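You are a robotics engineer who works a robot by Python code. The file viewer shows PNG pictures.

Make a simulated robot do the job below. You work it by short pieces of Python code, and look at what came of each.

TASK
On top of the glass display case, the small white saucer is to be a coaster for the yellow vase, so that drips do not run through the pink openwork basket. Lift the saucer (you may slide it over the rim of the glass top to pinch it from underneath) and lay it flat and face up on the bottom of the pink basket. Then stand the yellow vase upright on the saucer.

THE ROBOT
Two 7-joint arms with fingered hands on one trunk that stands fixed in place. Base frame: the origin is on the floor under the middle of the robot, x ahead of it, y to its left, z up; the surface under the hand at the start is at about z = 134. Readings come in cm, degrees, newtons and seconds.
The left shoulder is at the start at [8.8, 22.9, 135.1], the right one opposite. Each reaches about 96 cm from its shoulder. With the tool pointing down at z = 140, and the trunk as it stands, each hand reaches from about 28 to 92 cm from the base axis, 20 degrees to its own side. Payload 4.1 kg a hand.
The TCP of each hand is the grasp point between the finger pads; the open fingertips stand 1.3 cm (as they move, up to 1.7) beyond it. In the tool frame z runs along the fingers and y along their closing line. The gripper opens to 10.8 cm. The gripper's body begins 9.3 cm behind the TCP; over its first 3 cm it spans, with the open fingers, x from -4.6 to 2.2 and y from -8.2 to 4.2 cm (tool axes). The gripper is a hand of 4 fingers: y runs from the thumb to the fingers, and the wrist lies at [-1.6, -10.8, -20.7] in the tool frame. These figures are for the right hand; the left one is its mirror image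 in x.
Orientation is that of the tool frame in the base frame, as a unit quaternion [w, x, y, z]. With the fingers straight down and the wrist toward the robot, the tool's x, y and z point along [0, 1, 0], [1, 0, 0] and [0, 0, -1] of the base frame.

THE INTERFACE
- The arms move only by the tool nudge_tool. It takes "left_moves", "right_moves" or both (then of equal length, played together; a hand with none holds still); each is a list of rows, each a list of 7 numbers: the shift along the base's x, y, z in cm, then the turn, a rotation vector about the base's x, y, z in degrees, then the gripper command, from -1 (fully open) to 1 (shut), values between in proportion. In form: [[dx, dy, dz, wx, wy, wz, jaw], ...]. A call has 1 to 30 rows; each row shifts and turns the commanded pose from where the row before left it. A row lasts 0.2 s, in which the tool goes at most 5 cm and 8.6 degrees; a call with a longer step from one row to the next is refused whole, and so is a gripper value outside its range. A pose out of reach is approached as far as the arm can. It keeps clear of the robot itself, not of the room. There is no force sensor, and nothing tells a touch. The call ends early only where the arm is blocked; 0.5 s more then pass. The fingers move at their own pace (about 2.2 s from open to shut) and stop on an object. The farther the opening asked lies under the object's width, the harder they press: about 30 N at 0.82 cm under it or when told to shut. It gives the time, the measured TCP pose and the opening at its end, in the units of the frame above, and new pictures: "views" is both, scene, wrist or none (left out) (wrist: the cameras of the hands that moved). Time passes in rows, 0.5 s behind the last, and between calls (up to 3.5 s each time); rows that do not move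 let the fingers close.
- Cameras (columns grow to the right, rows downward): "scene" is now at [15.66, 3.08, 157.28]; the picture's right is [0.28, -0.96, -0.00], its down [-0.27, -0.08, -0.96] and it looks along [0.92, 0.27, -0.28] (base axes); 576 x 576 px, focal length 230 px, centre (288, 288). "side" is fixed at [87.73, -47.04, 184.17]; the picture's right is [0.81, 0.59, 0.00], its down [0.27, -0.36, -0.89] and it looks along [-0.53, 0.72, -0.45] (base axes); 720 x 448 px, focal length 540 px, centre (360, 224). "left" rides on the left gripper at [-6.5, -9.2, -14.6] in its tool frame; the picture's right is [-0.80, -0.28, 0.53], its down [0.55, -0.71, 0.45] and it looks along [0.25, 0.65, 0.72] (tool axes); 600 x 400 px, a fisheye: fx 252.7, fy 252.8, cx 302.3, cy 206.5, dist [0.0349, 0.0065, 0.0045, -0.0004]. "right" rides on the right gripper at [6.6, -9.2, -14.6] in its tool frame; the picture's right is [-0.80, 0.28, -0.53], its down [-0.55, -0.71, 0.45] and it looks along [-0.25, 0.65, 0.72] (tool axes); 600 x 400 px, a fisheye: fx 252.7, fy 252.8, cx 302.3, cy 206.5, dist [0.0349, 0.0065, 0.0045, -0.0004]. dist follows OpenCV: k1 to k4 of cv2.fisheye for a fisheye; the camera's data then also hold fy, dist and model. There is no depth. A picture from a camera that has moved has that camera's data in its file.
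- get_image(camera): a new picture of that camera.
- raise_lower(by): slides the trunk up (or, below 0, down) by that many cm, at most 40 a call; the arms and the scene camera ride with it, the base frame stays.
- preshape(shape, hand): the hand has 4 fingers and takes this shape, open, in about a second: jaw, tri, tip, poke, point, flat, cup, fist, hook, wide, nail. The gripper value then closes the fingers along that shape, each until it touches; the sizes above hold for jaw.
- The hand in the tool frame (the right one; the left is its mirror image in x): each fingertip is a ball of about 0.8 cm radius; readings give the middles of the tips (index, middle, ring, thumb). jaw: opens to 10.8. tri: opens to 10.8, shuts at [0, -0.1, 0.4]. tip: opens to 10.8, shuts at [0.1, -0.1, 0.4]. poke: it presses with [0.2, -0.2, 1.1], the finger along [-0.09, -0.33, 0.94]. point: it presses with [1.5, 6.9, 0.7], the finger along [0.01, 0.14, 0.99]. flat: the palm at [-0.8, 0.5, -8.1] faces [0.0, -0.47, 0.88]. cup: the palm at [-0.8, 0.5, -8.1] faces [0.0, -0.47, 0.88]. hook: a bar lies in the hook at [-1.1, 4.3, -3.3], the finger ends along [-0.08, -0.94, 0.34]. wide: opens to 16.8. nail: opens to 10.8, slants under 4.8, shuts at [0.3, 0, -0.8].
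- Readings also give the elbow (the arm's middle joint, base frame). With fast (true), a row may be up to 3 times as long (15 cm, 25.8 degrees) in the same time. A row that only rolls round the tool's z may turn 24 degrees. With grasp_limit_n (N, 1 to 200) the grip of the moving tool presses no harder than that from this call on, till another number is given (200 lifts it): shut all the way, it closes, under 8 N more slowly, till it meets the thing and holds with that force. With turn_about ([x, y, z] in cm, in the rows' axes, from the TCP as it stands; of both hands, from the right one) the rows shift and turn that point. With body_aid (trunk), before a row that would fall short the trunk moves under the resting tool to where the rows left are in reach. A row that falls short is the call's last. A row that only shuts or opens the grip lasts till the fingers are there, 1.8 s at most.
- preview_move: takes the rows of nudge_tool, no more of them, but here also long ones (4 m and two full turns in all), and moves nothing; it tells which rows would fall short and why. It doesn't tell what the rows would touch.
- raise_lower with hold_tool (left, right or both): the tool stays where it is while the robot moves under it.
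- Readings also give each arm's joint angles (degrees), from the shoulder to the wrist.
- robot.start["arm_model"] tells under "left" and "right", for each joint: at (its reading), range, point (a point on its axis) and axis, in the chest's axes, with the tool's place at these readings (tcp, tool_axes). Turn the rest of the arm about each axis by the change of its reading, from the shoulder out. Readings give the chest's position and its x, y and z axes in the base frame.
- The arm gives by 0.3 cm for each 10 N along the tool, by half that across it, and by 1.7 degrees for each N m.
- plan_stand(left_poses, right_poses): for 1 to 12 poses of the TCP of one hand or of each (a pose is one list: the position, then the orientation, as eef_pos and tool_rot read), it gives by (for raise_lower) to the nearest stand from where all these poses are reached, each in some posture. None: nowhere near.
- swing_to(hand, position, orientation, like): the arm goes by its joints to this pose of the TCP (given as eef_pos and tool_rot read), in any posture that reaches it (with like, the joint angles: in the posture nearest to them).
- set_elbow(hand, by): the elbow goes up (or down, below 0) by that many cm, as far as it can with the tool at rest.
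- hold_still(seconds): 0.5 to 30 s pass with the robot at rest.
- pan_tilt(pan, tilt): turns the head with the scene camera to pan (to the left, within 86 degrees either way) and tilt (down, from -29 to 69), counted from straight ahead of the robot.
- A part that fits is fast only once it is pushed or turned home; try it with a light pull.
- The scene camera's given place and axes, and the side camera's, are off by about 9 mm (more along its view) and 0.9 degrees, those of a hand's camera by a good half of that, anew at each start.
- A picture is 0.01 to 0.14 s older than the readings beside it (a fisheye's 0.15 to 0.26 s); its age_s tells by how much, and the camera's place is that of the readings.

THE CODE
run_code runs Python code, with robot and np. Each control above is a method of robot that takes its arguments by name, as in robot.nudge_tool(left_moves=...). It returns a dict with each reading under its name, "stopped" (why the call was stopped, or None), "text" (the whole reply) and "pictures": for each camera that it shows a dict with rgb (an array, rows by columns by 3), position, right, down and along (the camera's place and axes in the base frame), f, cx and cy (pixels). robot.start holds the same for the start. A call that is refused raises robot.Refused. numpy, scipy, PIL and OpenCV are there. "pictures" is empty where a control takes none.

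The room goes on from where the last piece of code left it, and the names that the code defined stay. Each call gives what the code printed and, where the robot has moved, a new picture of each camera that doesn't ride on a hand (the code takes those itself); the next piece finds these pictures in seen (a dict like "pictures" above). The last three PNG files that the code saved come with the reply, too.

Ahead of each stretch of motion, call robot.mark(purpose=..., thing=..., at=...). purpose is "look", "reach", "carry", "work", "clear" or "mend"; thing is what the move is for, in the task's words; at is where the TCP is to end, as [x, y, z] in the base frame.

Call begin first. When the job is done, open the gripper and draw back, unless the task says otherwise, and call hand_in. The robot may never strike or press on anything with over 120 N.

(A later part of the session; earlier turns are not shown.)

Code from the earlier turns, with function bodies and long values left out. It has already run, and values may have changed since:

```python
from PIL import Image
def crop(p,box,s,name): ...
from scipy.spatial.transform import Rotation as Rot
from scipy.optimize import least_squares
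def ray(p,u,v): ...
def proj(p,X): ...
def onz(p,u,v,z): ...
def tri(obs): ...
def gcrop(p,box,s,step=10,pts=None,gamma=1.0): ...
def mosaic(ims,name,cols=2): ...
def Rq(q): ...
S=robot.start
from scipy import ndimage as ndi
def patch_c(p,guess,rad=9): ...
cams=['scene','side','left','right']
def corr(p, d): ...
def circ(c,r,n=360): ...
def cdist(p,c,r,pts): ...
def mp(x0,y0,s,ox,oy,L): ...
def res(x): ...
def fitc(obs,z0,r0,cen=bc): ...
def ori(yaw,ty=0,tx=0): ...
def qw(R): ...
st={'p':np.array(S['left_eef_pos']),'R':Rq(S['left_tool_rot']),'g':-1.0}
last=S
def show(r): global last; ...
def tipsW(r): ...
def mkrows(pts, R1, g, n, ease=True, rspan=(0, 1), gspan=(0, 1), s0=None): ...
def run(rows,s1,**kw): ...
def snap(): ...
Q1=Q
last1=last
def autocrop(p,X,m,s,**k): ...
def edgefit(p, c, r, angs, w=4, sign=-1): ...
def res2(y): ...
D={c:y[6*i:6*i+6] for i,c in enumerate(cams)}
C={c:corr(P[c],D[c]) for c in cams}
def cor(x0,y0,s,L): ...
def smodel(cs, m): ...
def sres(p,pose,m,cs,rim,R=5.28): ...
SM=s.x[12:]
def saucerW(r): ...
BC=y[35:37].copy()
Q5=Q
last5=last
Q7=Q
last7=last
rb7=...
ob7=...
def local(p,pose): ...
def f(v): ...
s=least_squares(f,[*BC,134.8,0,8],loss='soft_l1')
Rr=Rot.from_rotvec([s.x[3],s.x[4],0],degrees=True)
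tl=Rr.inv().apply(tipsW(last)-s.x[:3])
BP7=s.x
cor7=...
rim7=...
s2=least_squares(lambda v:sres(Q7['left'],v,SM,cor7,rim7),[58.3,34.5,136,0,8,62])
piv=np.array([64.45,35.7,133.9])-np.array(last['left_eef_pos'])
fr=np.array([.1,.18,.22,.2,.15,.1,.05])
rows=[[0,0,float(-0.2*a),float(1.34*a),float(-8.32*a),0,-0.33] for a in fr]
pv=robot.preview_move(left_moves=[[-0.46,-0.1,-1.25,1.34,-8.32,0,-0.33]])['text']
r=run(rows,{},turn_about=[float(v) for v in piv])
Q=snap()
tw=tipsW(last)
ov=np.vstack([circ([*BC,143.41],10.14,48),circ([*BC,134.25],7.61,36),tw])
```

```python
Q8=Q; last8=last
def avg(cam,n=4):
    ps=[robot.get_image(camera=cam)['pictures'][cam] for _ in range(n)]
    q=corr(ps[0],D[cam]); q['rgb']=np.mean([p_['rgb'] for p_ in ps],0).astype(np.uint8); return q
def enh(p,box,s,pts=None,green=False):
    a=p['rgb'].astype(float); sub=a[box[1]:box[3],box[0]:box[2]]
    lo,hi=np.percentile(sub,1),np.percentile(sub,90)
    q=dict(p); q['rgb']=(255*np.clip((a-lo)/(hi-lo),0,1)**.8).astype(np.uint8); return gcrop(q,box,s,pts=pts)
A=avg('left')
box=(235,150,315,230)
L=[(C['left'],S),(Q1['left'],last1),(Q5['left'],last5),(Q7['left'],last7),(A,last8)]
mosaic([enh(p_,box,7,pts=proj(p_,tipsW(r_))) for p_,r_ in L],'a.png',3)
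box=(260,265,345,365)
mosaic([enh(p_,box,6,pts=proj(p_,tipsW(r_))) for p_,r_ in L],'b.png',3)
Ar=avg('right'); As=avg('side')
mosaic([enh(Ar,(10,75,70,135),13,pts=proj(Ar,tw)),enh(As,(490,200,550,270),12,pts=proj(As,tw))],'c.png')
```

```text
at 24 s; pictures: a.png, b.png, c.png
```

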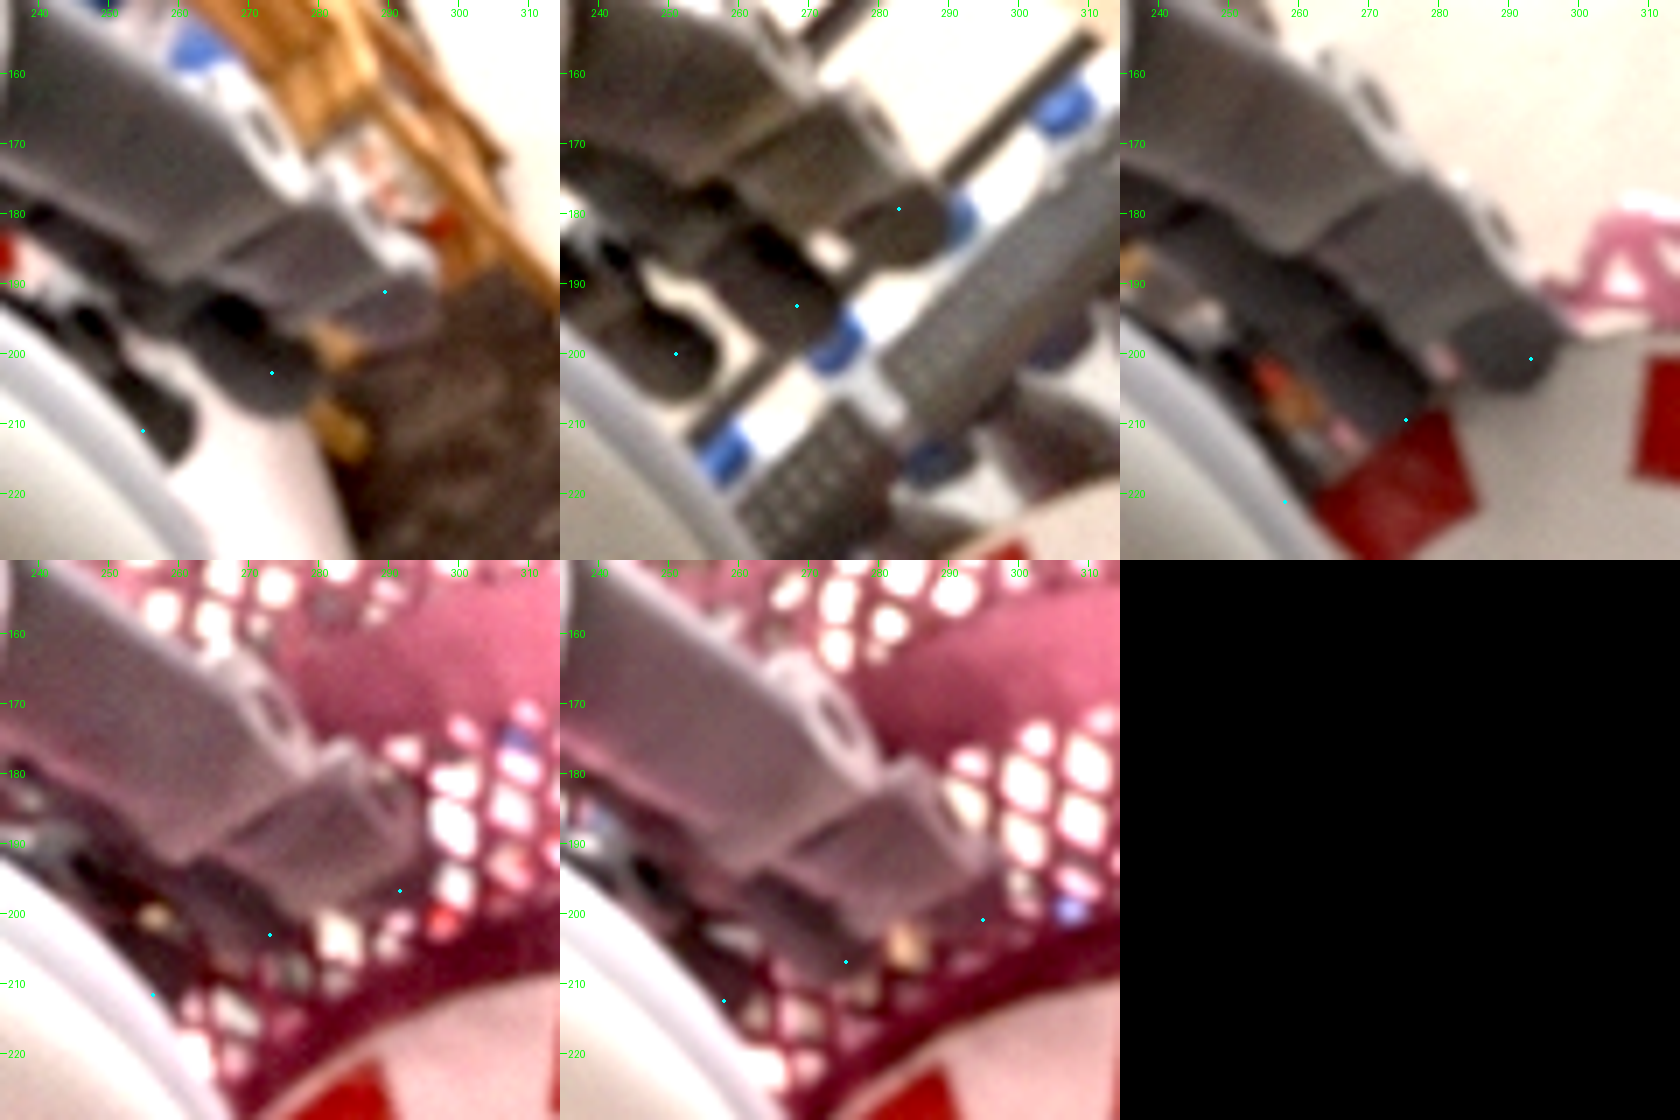

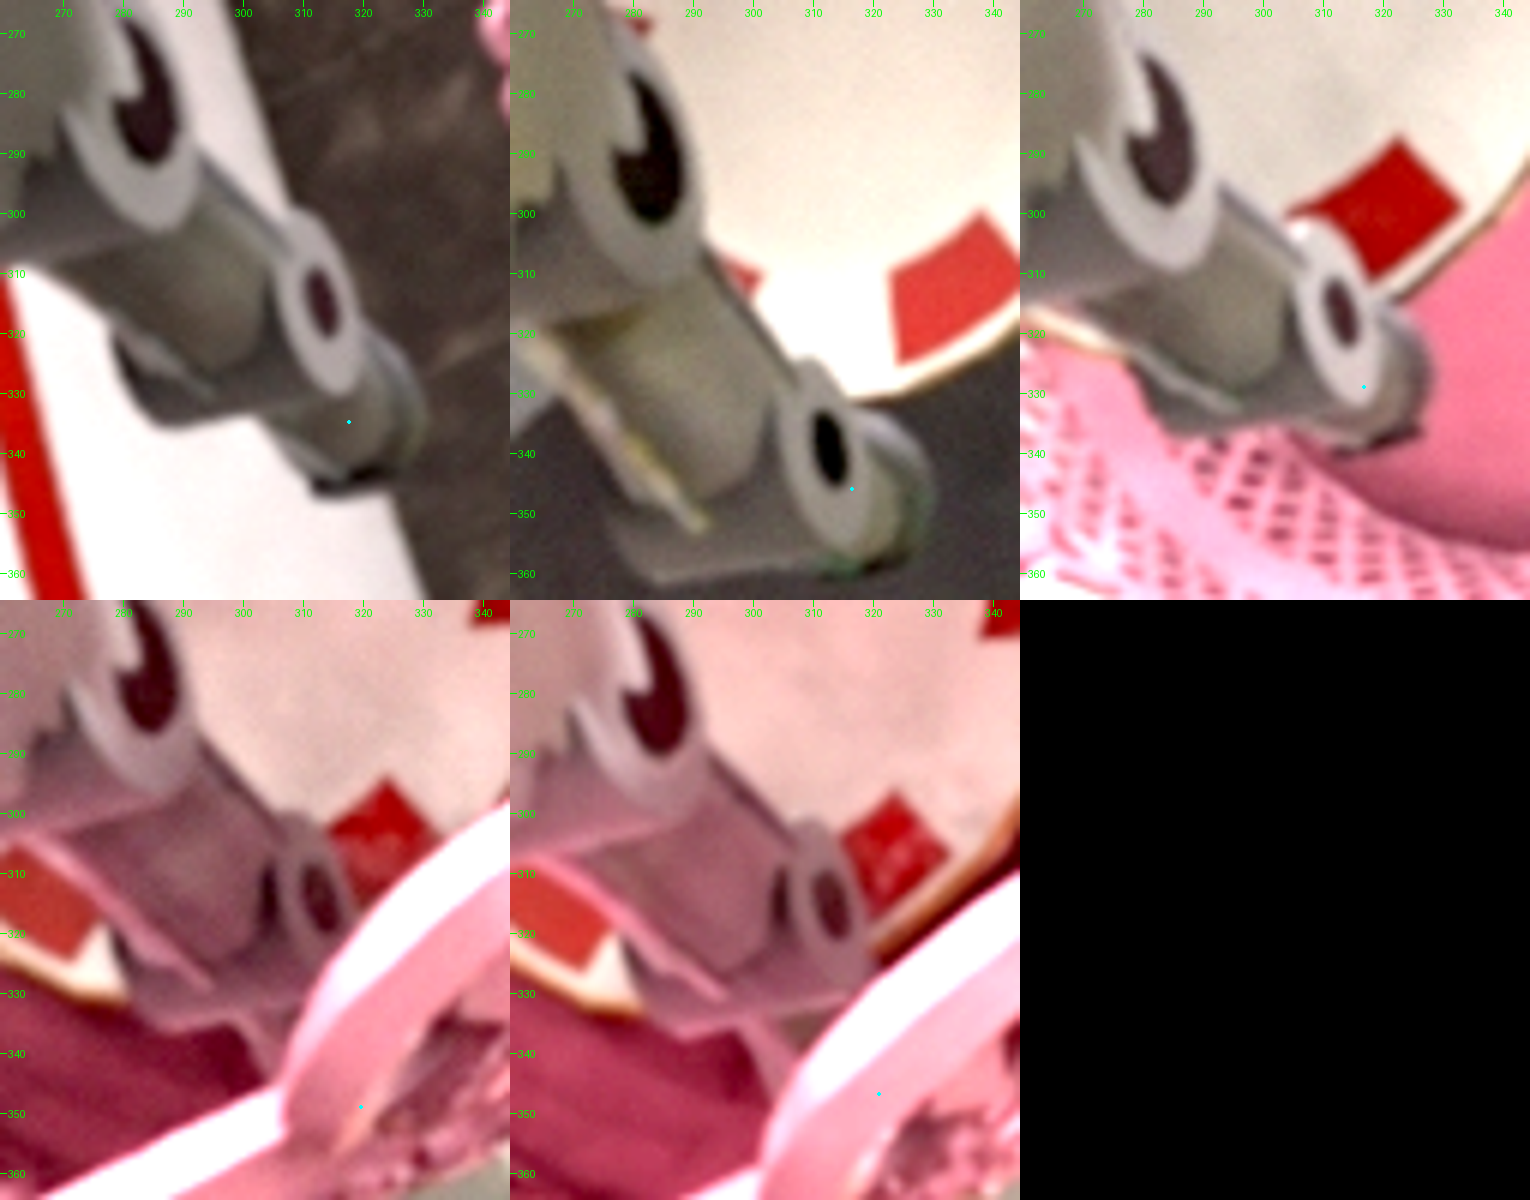

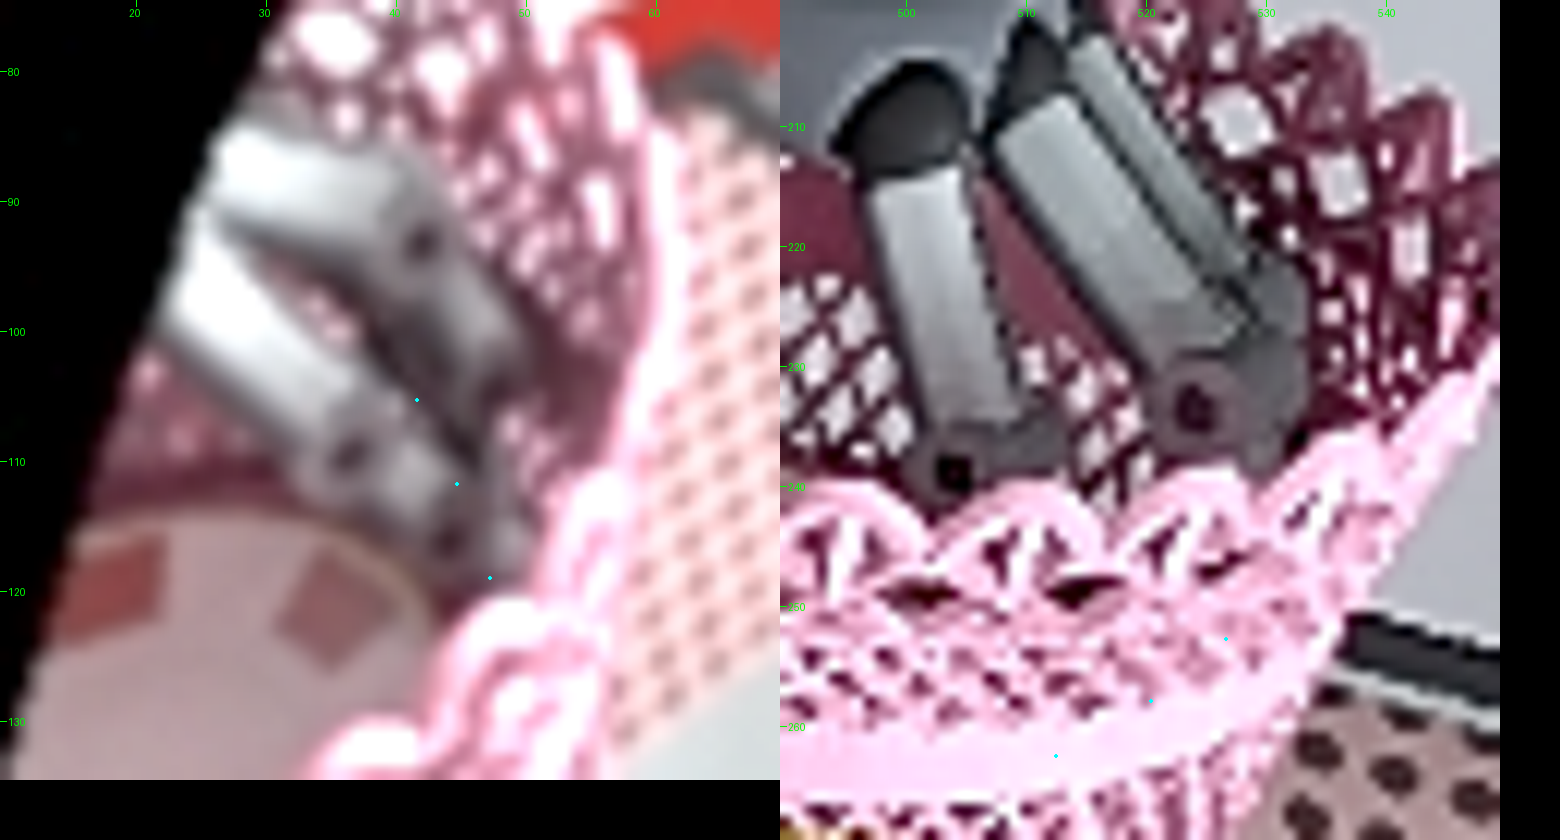

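```python
r=run([[0,0,0,0,0,0,-0.15]],{'g':-0.15})
def look(extra=None):
    global Q,tw
    Q=snap(); tw=tipsW(last)
    ov=np.vstack([circ([*BC,143.41],10.14,48),circ([*BC,134.25],7.61,36),tw])
    mosaic([autocrop(Q['scene'],ov,15,6,gamma=.8),autocrop(Q['side'],ov,15,5),gcrop(Q['left'],(200,130,440,370),3,pts=proj(Q['left'],tw),gamma=.6),gcrop(Q['right'],(0,50,100,190),5,pts=proj(Q['right'],ov),gamma=.8)],'a.png')
look()
```

```text
t 24.9
stopped None
left_eef_pos [57.47, 33.72, 136.27]
left_tool_rot [0.07, 0.737, 0.671, 0.042]
left_opening 10.71
left_fingertips [[-0.79, 4.91, 0.62], [1.02, 5.33, 0.46], [2.68, 5.65, -0.01], [0.79, -6.48, -0.07]]
left_joint angles [98.9, 98.8, -73.7, 129.8, 82.8, -63.7, 55.8]
left_elbow [17.72, 58.26, 147.24]
chest position [0.35, 0.18, 131.72]
tips base [[62.32, 32.46, 136.47], [62.88, 34.23, 136.63], [63.28, 35.88, 137.1], [51.16, 35.09, 135.28]]
at 25 s; pictures: scene, side, a.png
```

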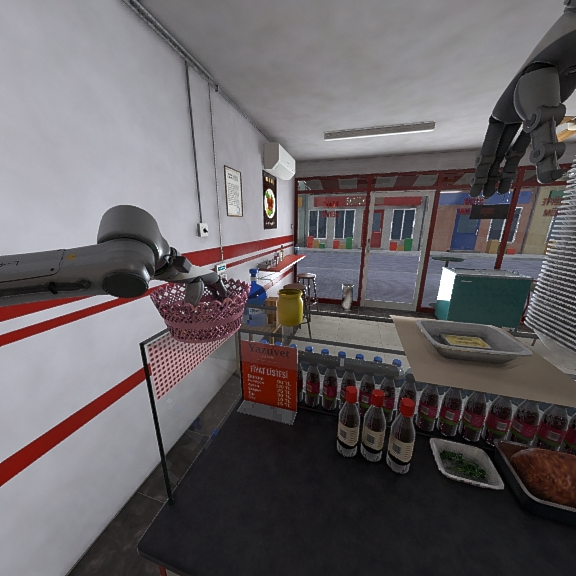

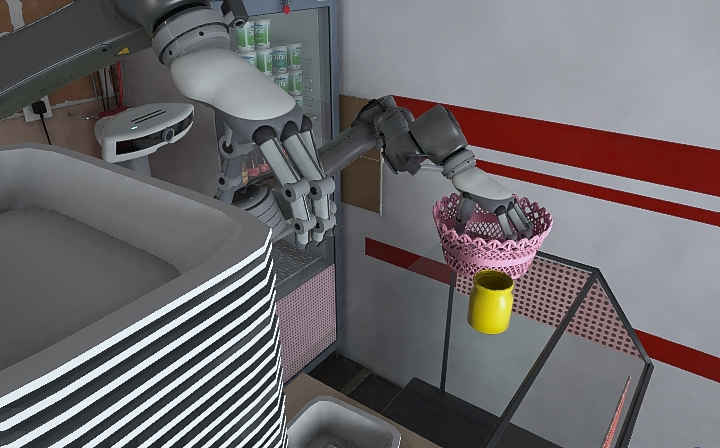

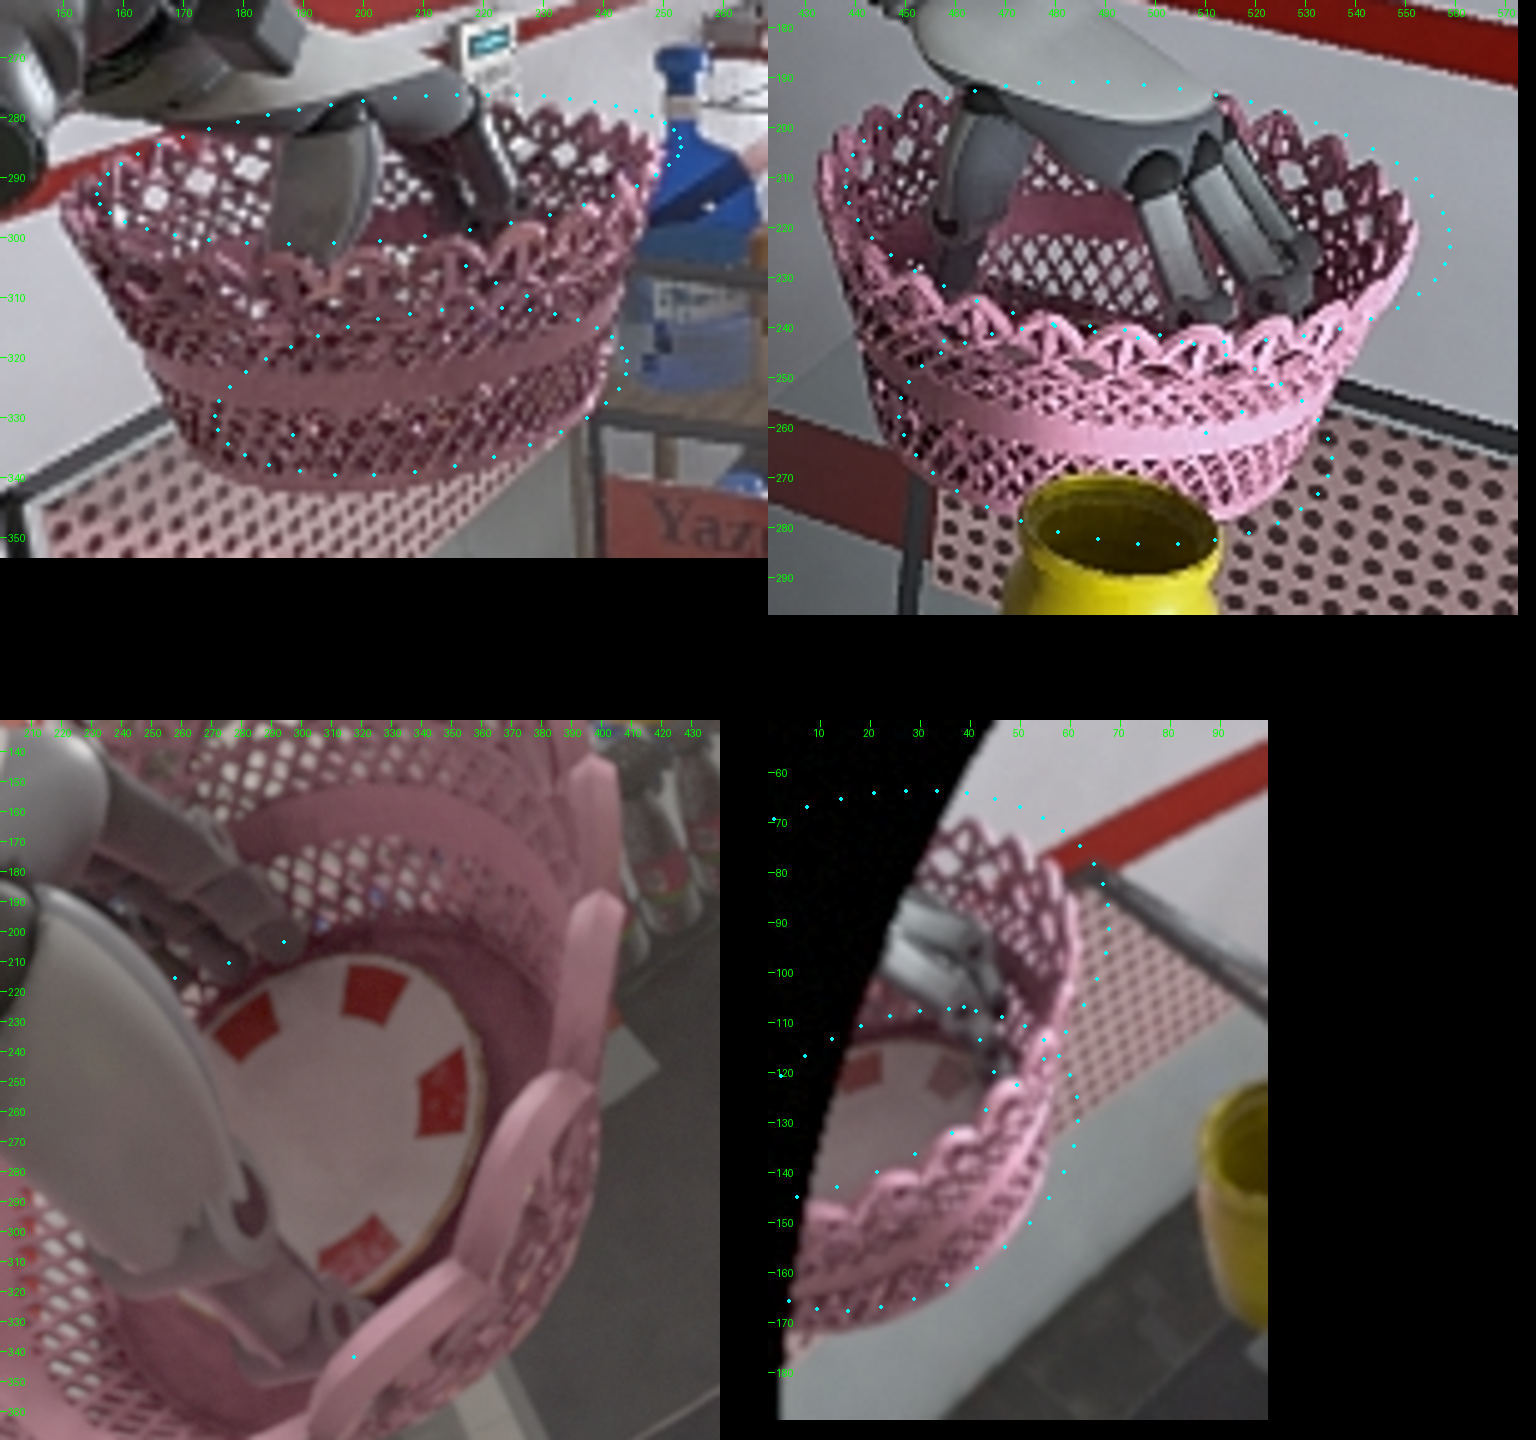

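```python
print(robot.preview_move(left_moves=[[0,0,0,0,0,0,-0.15]])['text'])
A=avg('left'); As=avg('side'); Ac=avg('scene')
mosaic([enh(A,(235,150,395,380),5,pts=proj(A,tw)),enh(As,(425,165,565,290),7,pts=proj(As,tw))],'b.png')
Image.fromarray((255*(A['rgb']/255.)**.7).astype(np.uint8)).resize((1500,1000),Image.BICUBIC).save('c.png')
```

```text
every row is in reach
left fingertips at the last pose, as now bent (base frame): [[62.5, 32.4, 136.5], [62.9, 34.1, 136.5], [63.4, 35.8, 137.0], [51.6, 34.9, 135.1]]
at 29 s; pictures: scene, side, b.png, c.png
```

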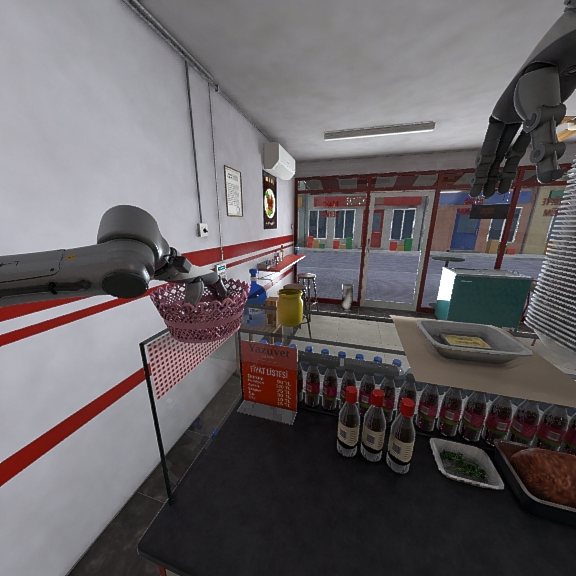

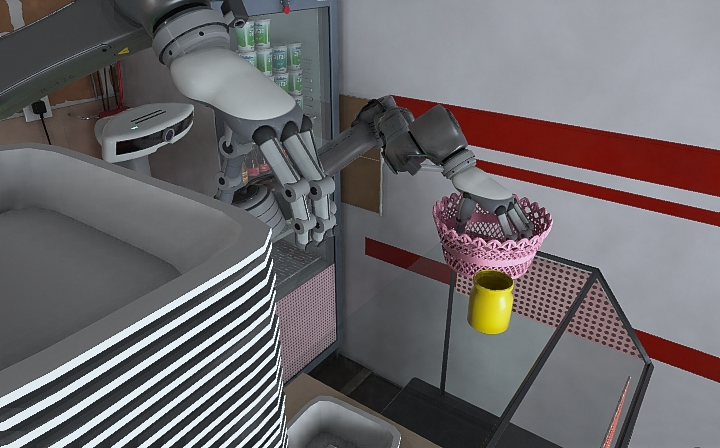

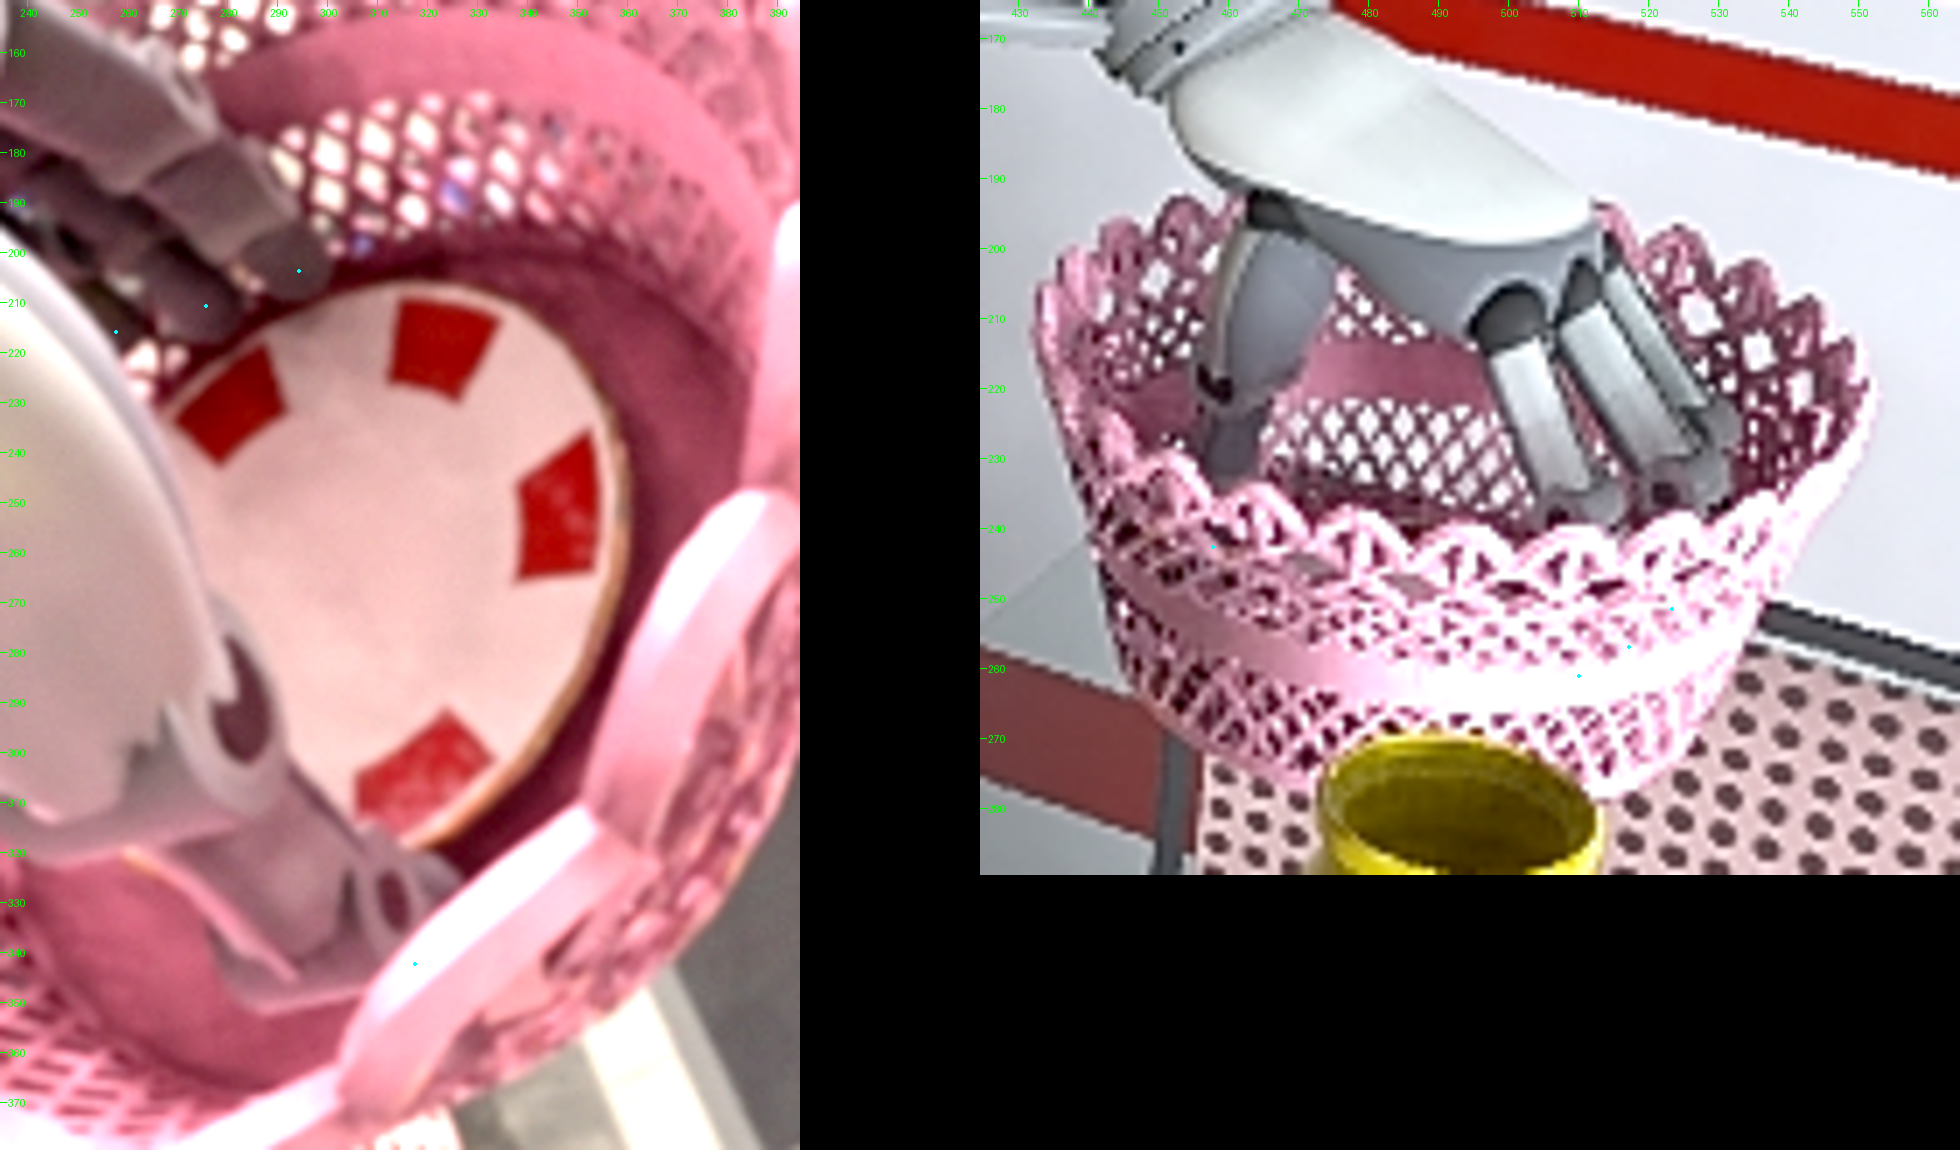

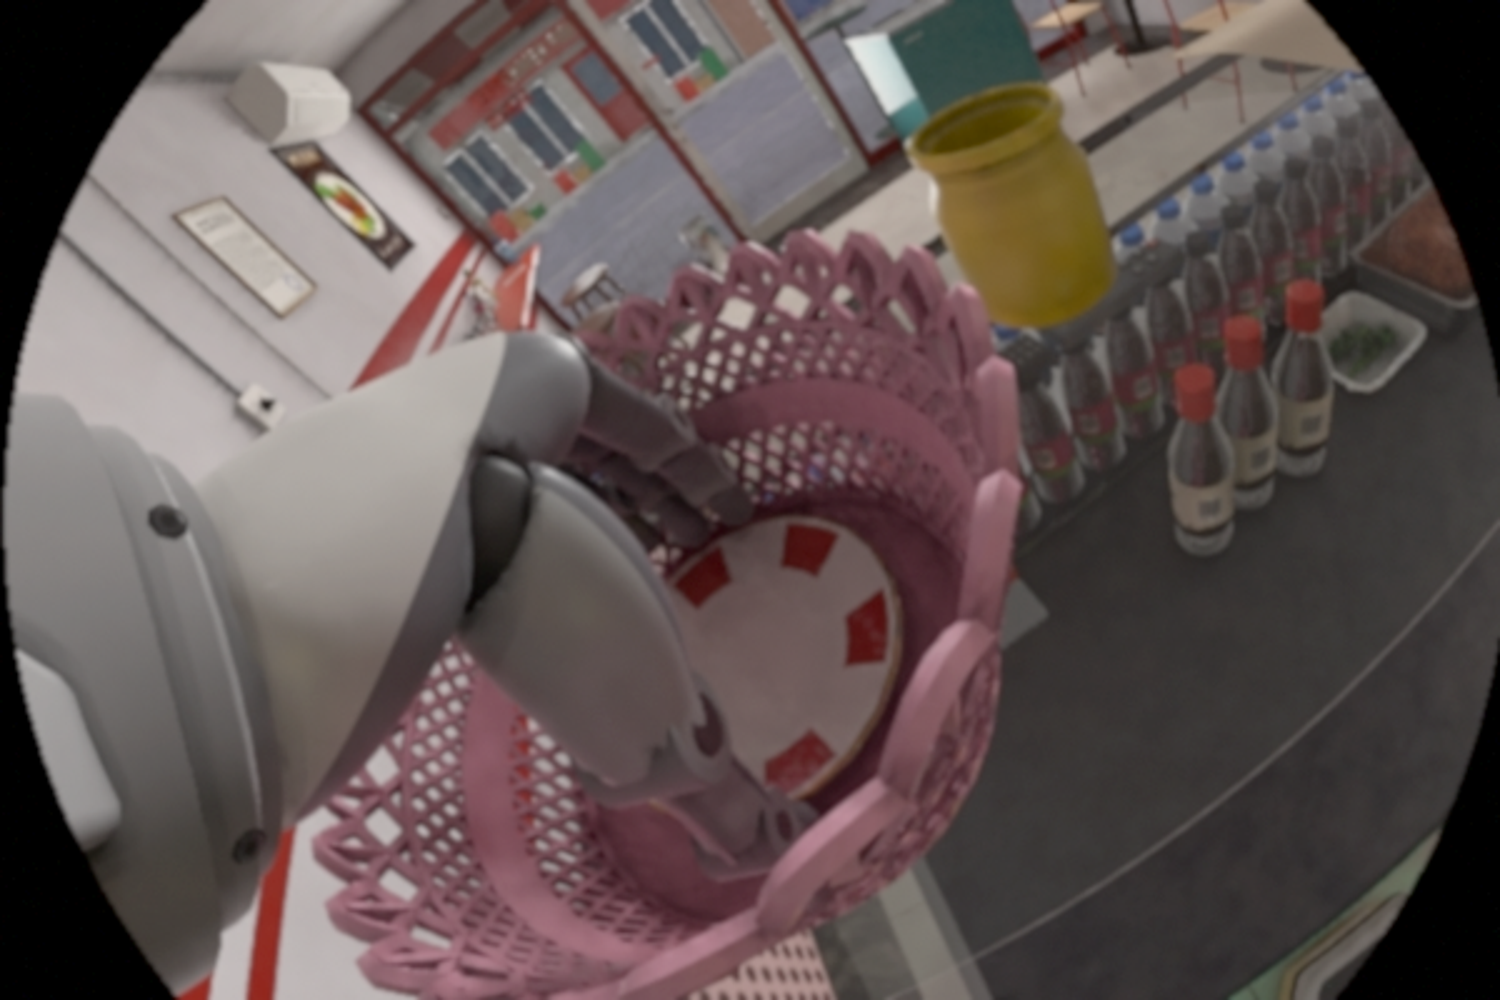

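```python
robot.mark(purpose='clear',thing='small white saucer',at=[57.2,33.7,147.0])
r=run([[dx,0,dz,0,0,0,-0.15] for dx,dz in ((-0.15,0.15),(-0.15,0.3),(-0.05,0.5),(0,0.6),(0,0.6))],{})
look()
```

```text
t 30.6
stopped None
left_eef_pos [57.09, 33.63, 138.27]
left_tool_rot [0.07, 0.737, 0.671, 0.042]
left_opening 9.62
left_fingertips [[-0.9, 5.5, 0.45], [1.03, 5.66, 0.4], [2.68, 5.65, -0.01], [0.63, -5.57, 0.29]]
left_joint angles [100.7, 98.6, -72.0, 128.6, 85.6, -66.0, 54.6]
left_elbow [17.8, 58.15, 147.42]
chest position [0.37, 0.19, 131.72]
tips base [[62.48, 32.22, 138.73], [62.82, 34.13, 138.75], [62.9, 35.79, 139.1], [51.72, 34.74, 137.08]]
at 31 s; pictures: scene, side, a.png
```

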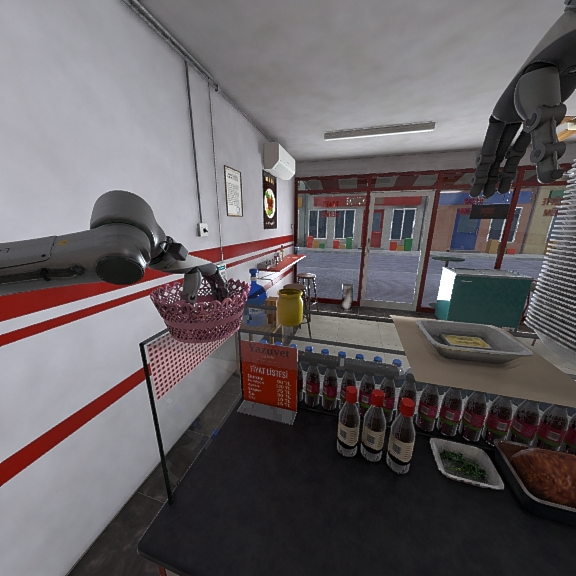

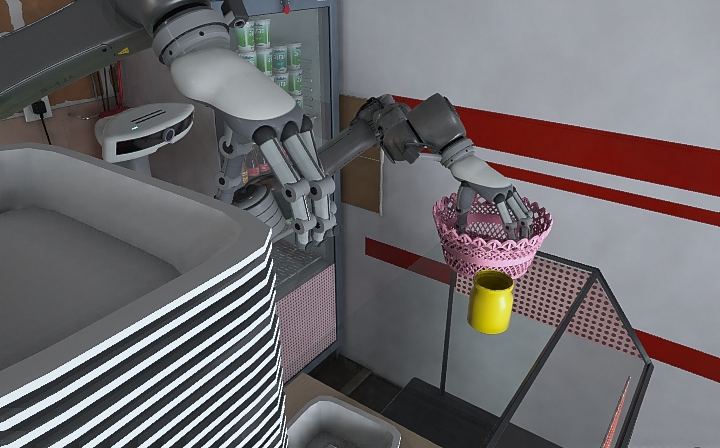

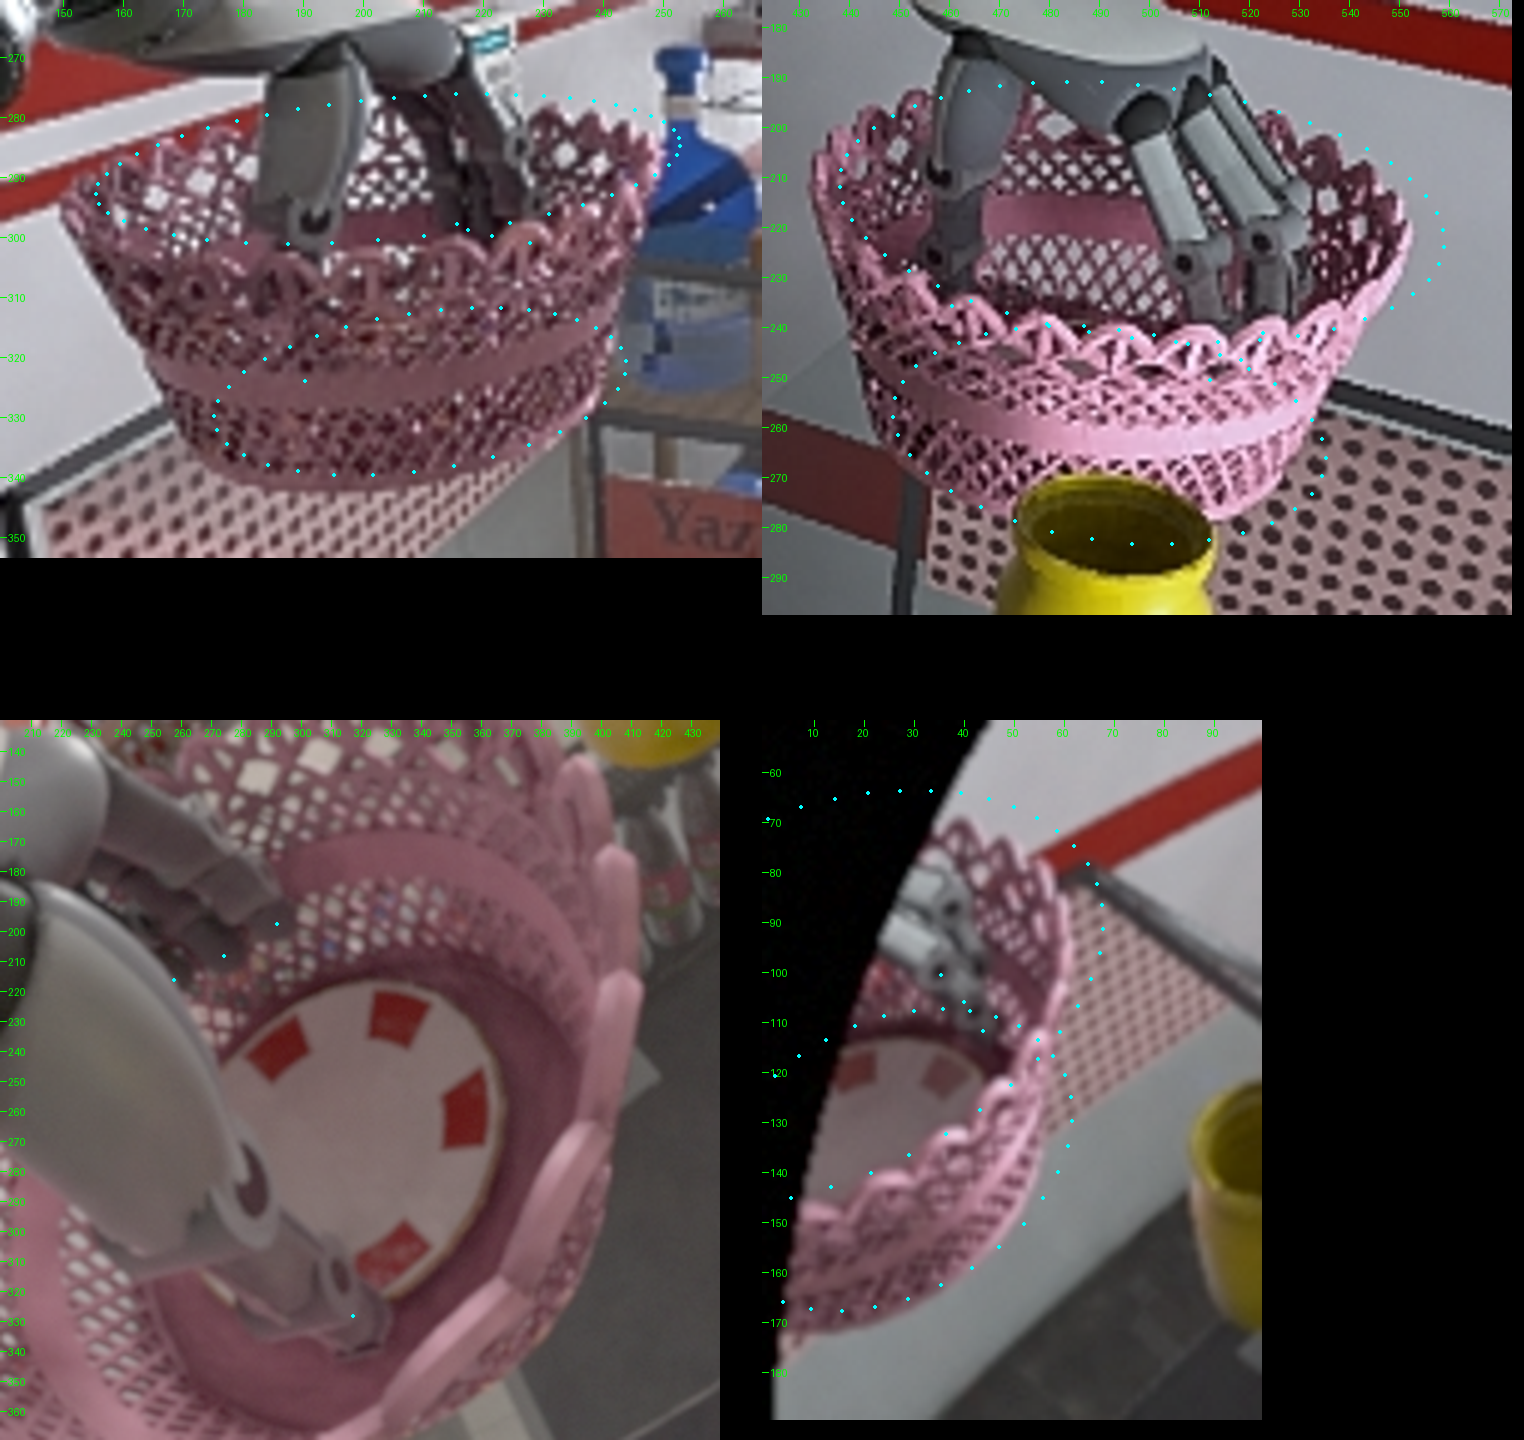

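```python
Q9=Q; last9=last
A=avg('left')
cg=cor(200,130,3,[(5,1,1,243,1053-720),(5,-1,1,296,1014-720),(5,-1,0,309,1053-720),(5,1,0,272,1084-720),(4,1,1,372,991-720),(4,-1,1,431,1003-720),(4,-1,0,408,1048-720),(4,1,0,368,1036-720),(3,1,1,483,1065-720),(3,-1,1,486,1146-720),(3,-1,0,442,1151-720),(3,1,0,443,1097-720),(2,1,1,432,1248-720),(2,1,0,404,1219-720)])
rg=mp(200,130,3,0,720,[(250,1027),(320,987),(390,978),(460,1005),(500,1070),(504,1130),(485,1200),(440,1262),(395,1297),(230,1305)])
s2=least_squares(lambda v:sres(A,v,SM,cg,rg),[57.8,34.5,135.4,0,0,62]); print('saucer',s2.x,np.sqrt((s2.fun**2).mean()))
SP=s2.x.copy()
mosaic([enh(A,(240,195,400,375),5,pts=proj(A,circ(SP[:3],5.28,48))),enh(A,(350,20,470,150),7,pts=proj(A,np.vstack([circ([65.11,17.29,141.75],2.91,24),circ([65.11,17.29,134.4],3.1,24),circ([65.11,17.29,139],3.15,24)])))],'a.png')
```

```text
saucer [ 57.66  34.48 135.45   0.67  -1.01  64.67] 0.6182474409784579
at 31 s; pictures: a.png
```

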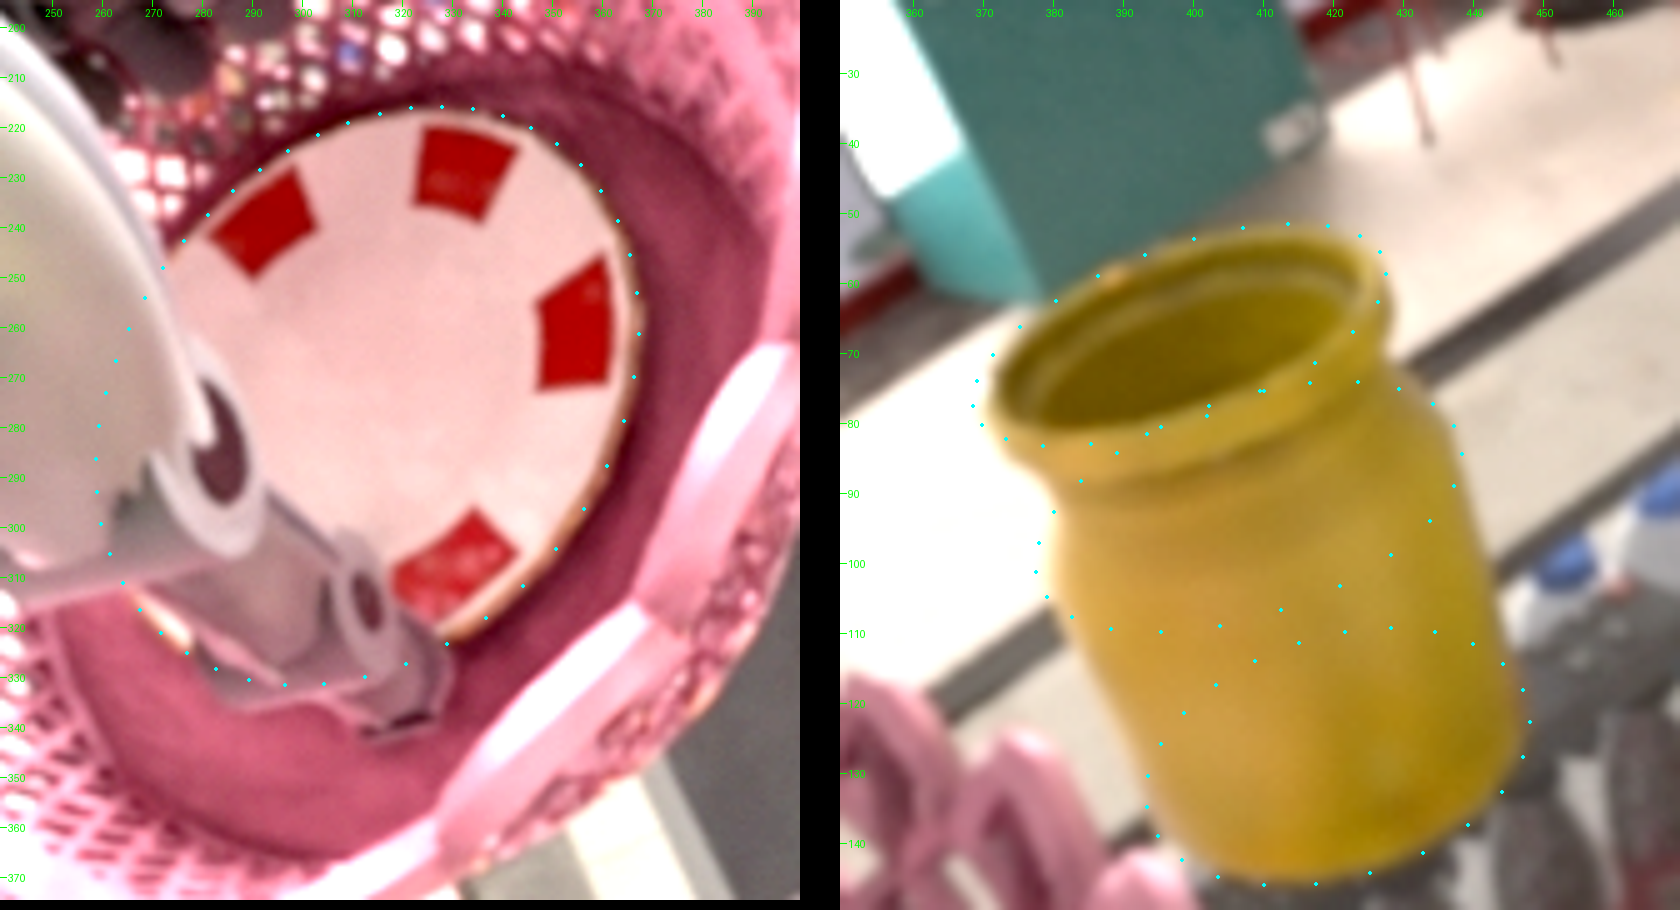

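```python
VC=np.array([65.12,17.25]); BC2=np.array([57.0,34.65])
def pathrows(wps,R1,g,n,sig=1.6,rspan=(0,1),gspan=(0,1)):
    W=np.vstack([st['p']]+[np.array(w,float) for w in wps]); L=np.r_[0,np.cumsum(np.linalg.norm(np.diff(W,axis=0),axis=1))]
    s=np.linspace(0,L[-1],600); B=np.array([np.interp(s,L,W[:,i]) for i in range(3)]).T
    k=int(4*sig/s[1])+1; E=np.vstack([2*B[0]-B[k:0:-1],B,2*B[-1]-B[-2:-k-2:-1]])
    B=ndi.gaussian_filter1d(E,sig/s[1],axis=0)[k:-k]
    L=np.r_[0,np.cumsum(np.linalg.norm(np.diff(B,axis=0),axis=1))]
    u=np.linspace(0,1,n+1); s=0.25*u+0.75*(1-np.cos(np.pi*u))/2
    Pp=np.array([np.interp(s*L[-1],L,B[:,i]) for i in range(3)]).T
    w=(R1*st['R'].inv()).as_rotvec(degrees=True); f=np.clip((s-rspan[0])/(rspan[1]-rspan[0]),0,1)
    rows=[[float(v) for v in list(Pp[i+1]-Pp[i])+list(w*(f[i+1]-f[i]))+[g]] for i in range(n)]
    Rs_=[Rot.from_rotvec(w*a,degrees=True)*st['R'] for a in f]
    return rows,{'p':W[-1],'R':R1,'g':g},Pp,Rs_
bask=np.vstack([circ([*BC2,z],np.interp(z,[134.2,137.5,138.9,143.4],[7.6,8.36,8.7,10.15]),120) for z in np.arange(134.5,143.5,.445)])
vase=np.vstack([circ([*VC,z],3.1,60) for z in np.arange(134.25,141.8,.5)])
hand=np.array([[-.9,5.5,.45],[1,5.66,.4],[2.7,5.65,0],[.63,-5.57,.29],[1,6.4,-4],[3.5,5.8,-4],[1.2,-5.3,-4],[1.5,-7.3,-9.5],[3.7,-7.3,-9.5],[-6.5,-9.2,-12.5]])
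def clear(Pp,Rs_,pts,obs): return np.array([np.min(np.linalg.norm((p_+R_.apply(pts))[:,None]-obs[None],axis=2))-.9 for p_,R_ in zip(Pp,Rs_)])
st['p']=np.array(last['left_eef_pos']); st['R']=Rq(last['left_tool_rot'])
Rv=ori(-5)
p=np.r_[VC,138.7]-Rv.apply([0.7,0,0])
rows,s1,Pp,Rs_=pathrows([[57.1,33.6,148.3],[p[0],p[1],148.0],p],Rv,-0.15,22,sig=2.0,rspan=(0.05,0.6))
print(np.round(Pp,1).tolist()); cb=clear(Pp,Rs_,hand,bask); cv=clear(Pp,Rs_,hand,vase); print(cb,cv)
pv=robot.preview_move(left_moves=rows)['text']; print(pv)
if 'every row is in reach' in pv and cb.min()>0.8 and cv.min()>0.8:
    robot.mark(purpose='reach',thing='yellow vase',at=[float(v) for v in p])
    r=run(rows,s1)
    Q=snap(); tw=tipsW(last)
    ov=np.vstack([circ([*VC,141.75],2.91,24),circ([*VC,134.4],3.1,24),tw])
    mosaic([autocrop(Q['scene'],ov,25,7,gamma=.8),autocrop(Q['side'],ov,25,5),autocrop(Q['left'],ov,25,3,gamma=.7),autocrop(Q['right'],ov,25,6,gamma=.8)],'a.png')
```

```text
[[57.1, 33.6, 138.3], [57.1, 33.6, 138.8], [57.1, 33.6, 139.6], [57.1, 33.6, 140.7], [57.1, 33.6, 142.0], [57.1, 33.6, 143.6], [57.1, 33.6, 145.3], [57.3, 33.1, 147.2], [58.1, 31.5, 148.1], [59.0, 29.5, 148.2], [60.0, 27.5, 148.2], [60.9, 25.4, 148.2], [61.9, 23.3, 148.1], [62.9, 21.2, 148.1], [63.8, 19.3, 148.0], [64.6, 17.5, 147.4], [65.0, 16.7, 145.7], [65.1, 16.6, 144.0], [65.1, 16.6, 142.4], [65.1, 16.6, 141.1], [65.1, 16.6, 140.1], [65.1, 16.6, 139.2], [65.1, 16.6, 138.7]]
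[1.69 1.82 2.04 2.35 2.73 3.17 3.7  4.47 4.35 3.86 3.83 3.79 3.47 3.99 5.1  6.21 6.28 6.12 6.24 5.87 5.68 5.59 5.15] [11.2  11.2  11.2  11.2  11.21 11.36 11.7  11.92 10.86  9.2   7.6   6.29  5.42  5.06  4.98  4.66  3.45  2.26  1.61  1.58  1.57  1.58  1.52]
every row is in reach
left fingertips at the last pose, as now bent (base frame): [[70.6, 15.2, 138.3], [70.9, 17.1, 138.3], [71.1, 18.8, 138.7], [59.7, 17.8, 138.4]]
t 36.1
stopped None
left_eef_pos [65.21, 16.58, 138.62]
left_tool_rot [0.002, 0.737, 0.676, 0.0]
left_opening 9.53
left_fingertips [[-0.9, 5.5, 0.45], [1.03, 5.66, 0.4], [2.68, 5.65, -0.01], [0.73, -5.6, 0.18]]
left_joint angles [107.9, 66.9, -75.2, 111.3, 85.2, -79.0, 65.8]
left_elbow [34.75, 46.21, 151.45]
chest position [0.51, 0.06, 131.98]
tips base [[70.61, 15.21, 138.19], [70.94, 17.12, 138.23], [71.07, 18.76, 138.64], [59.69, 17.79, 138.42]]
at 36 s; pictures: scene, side, a.png
```

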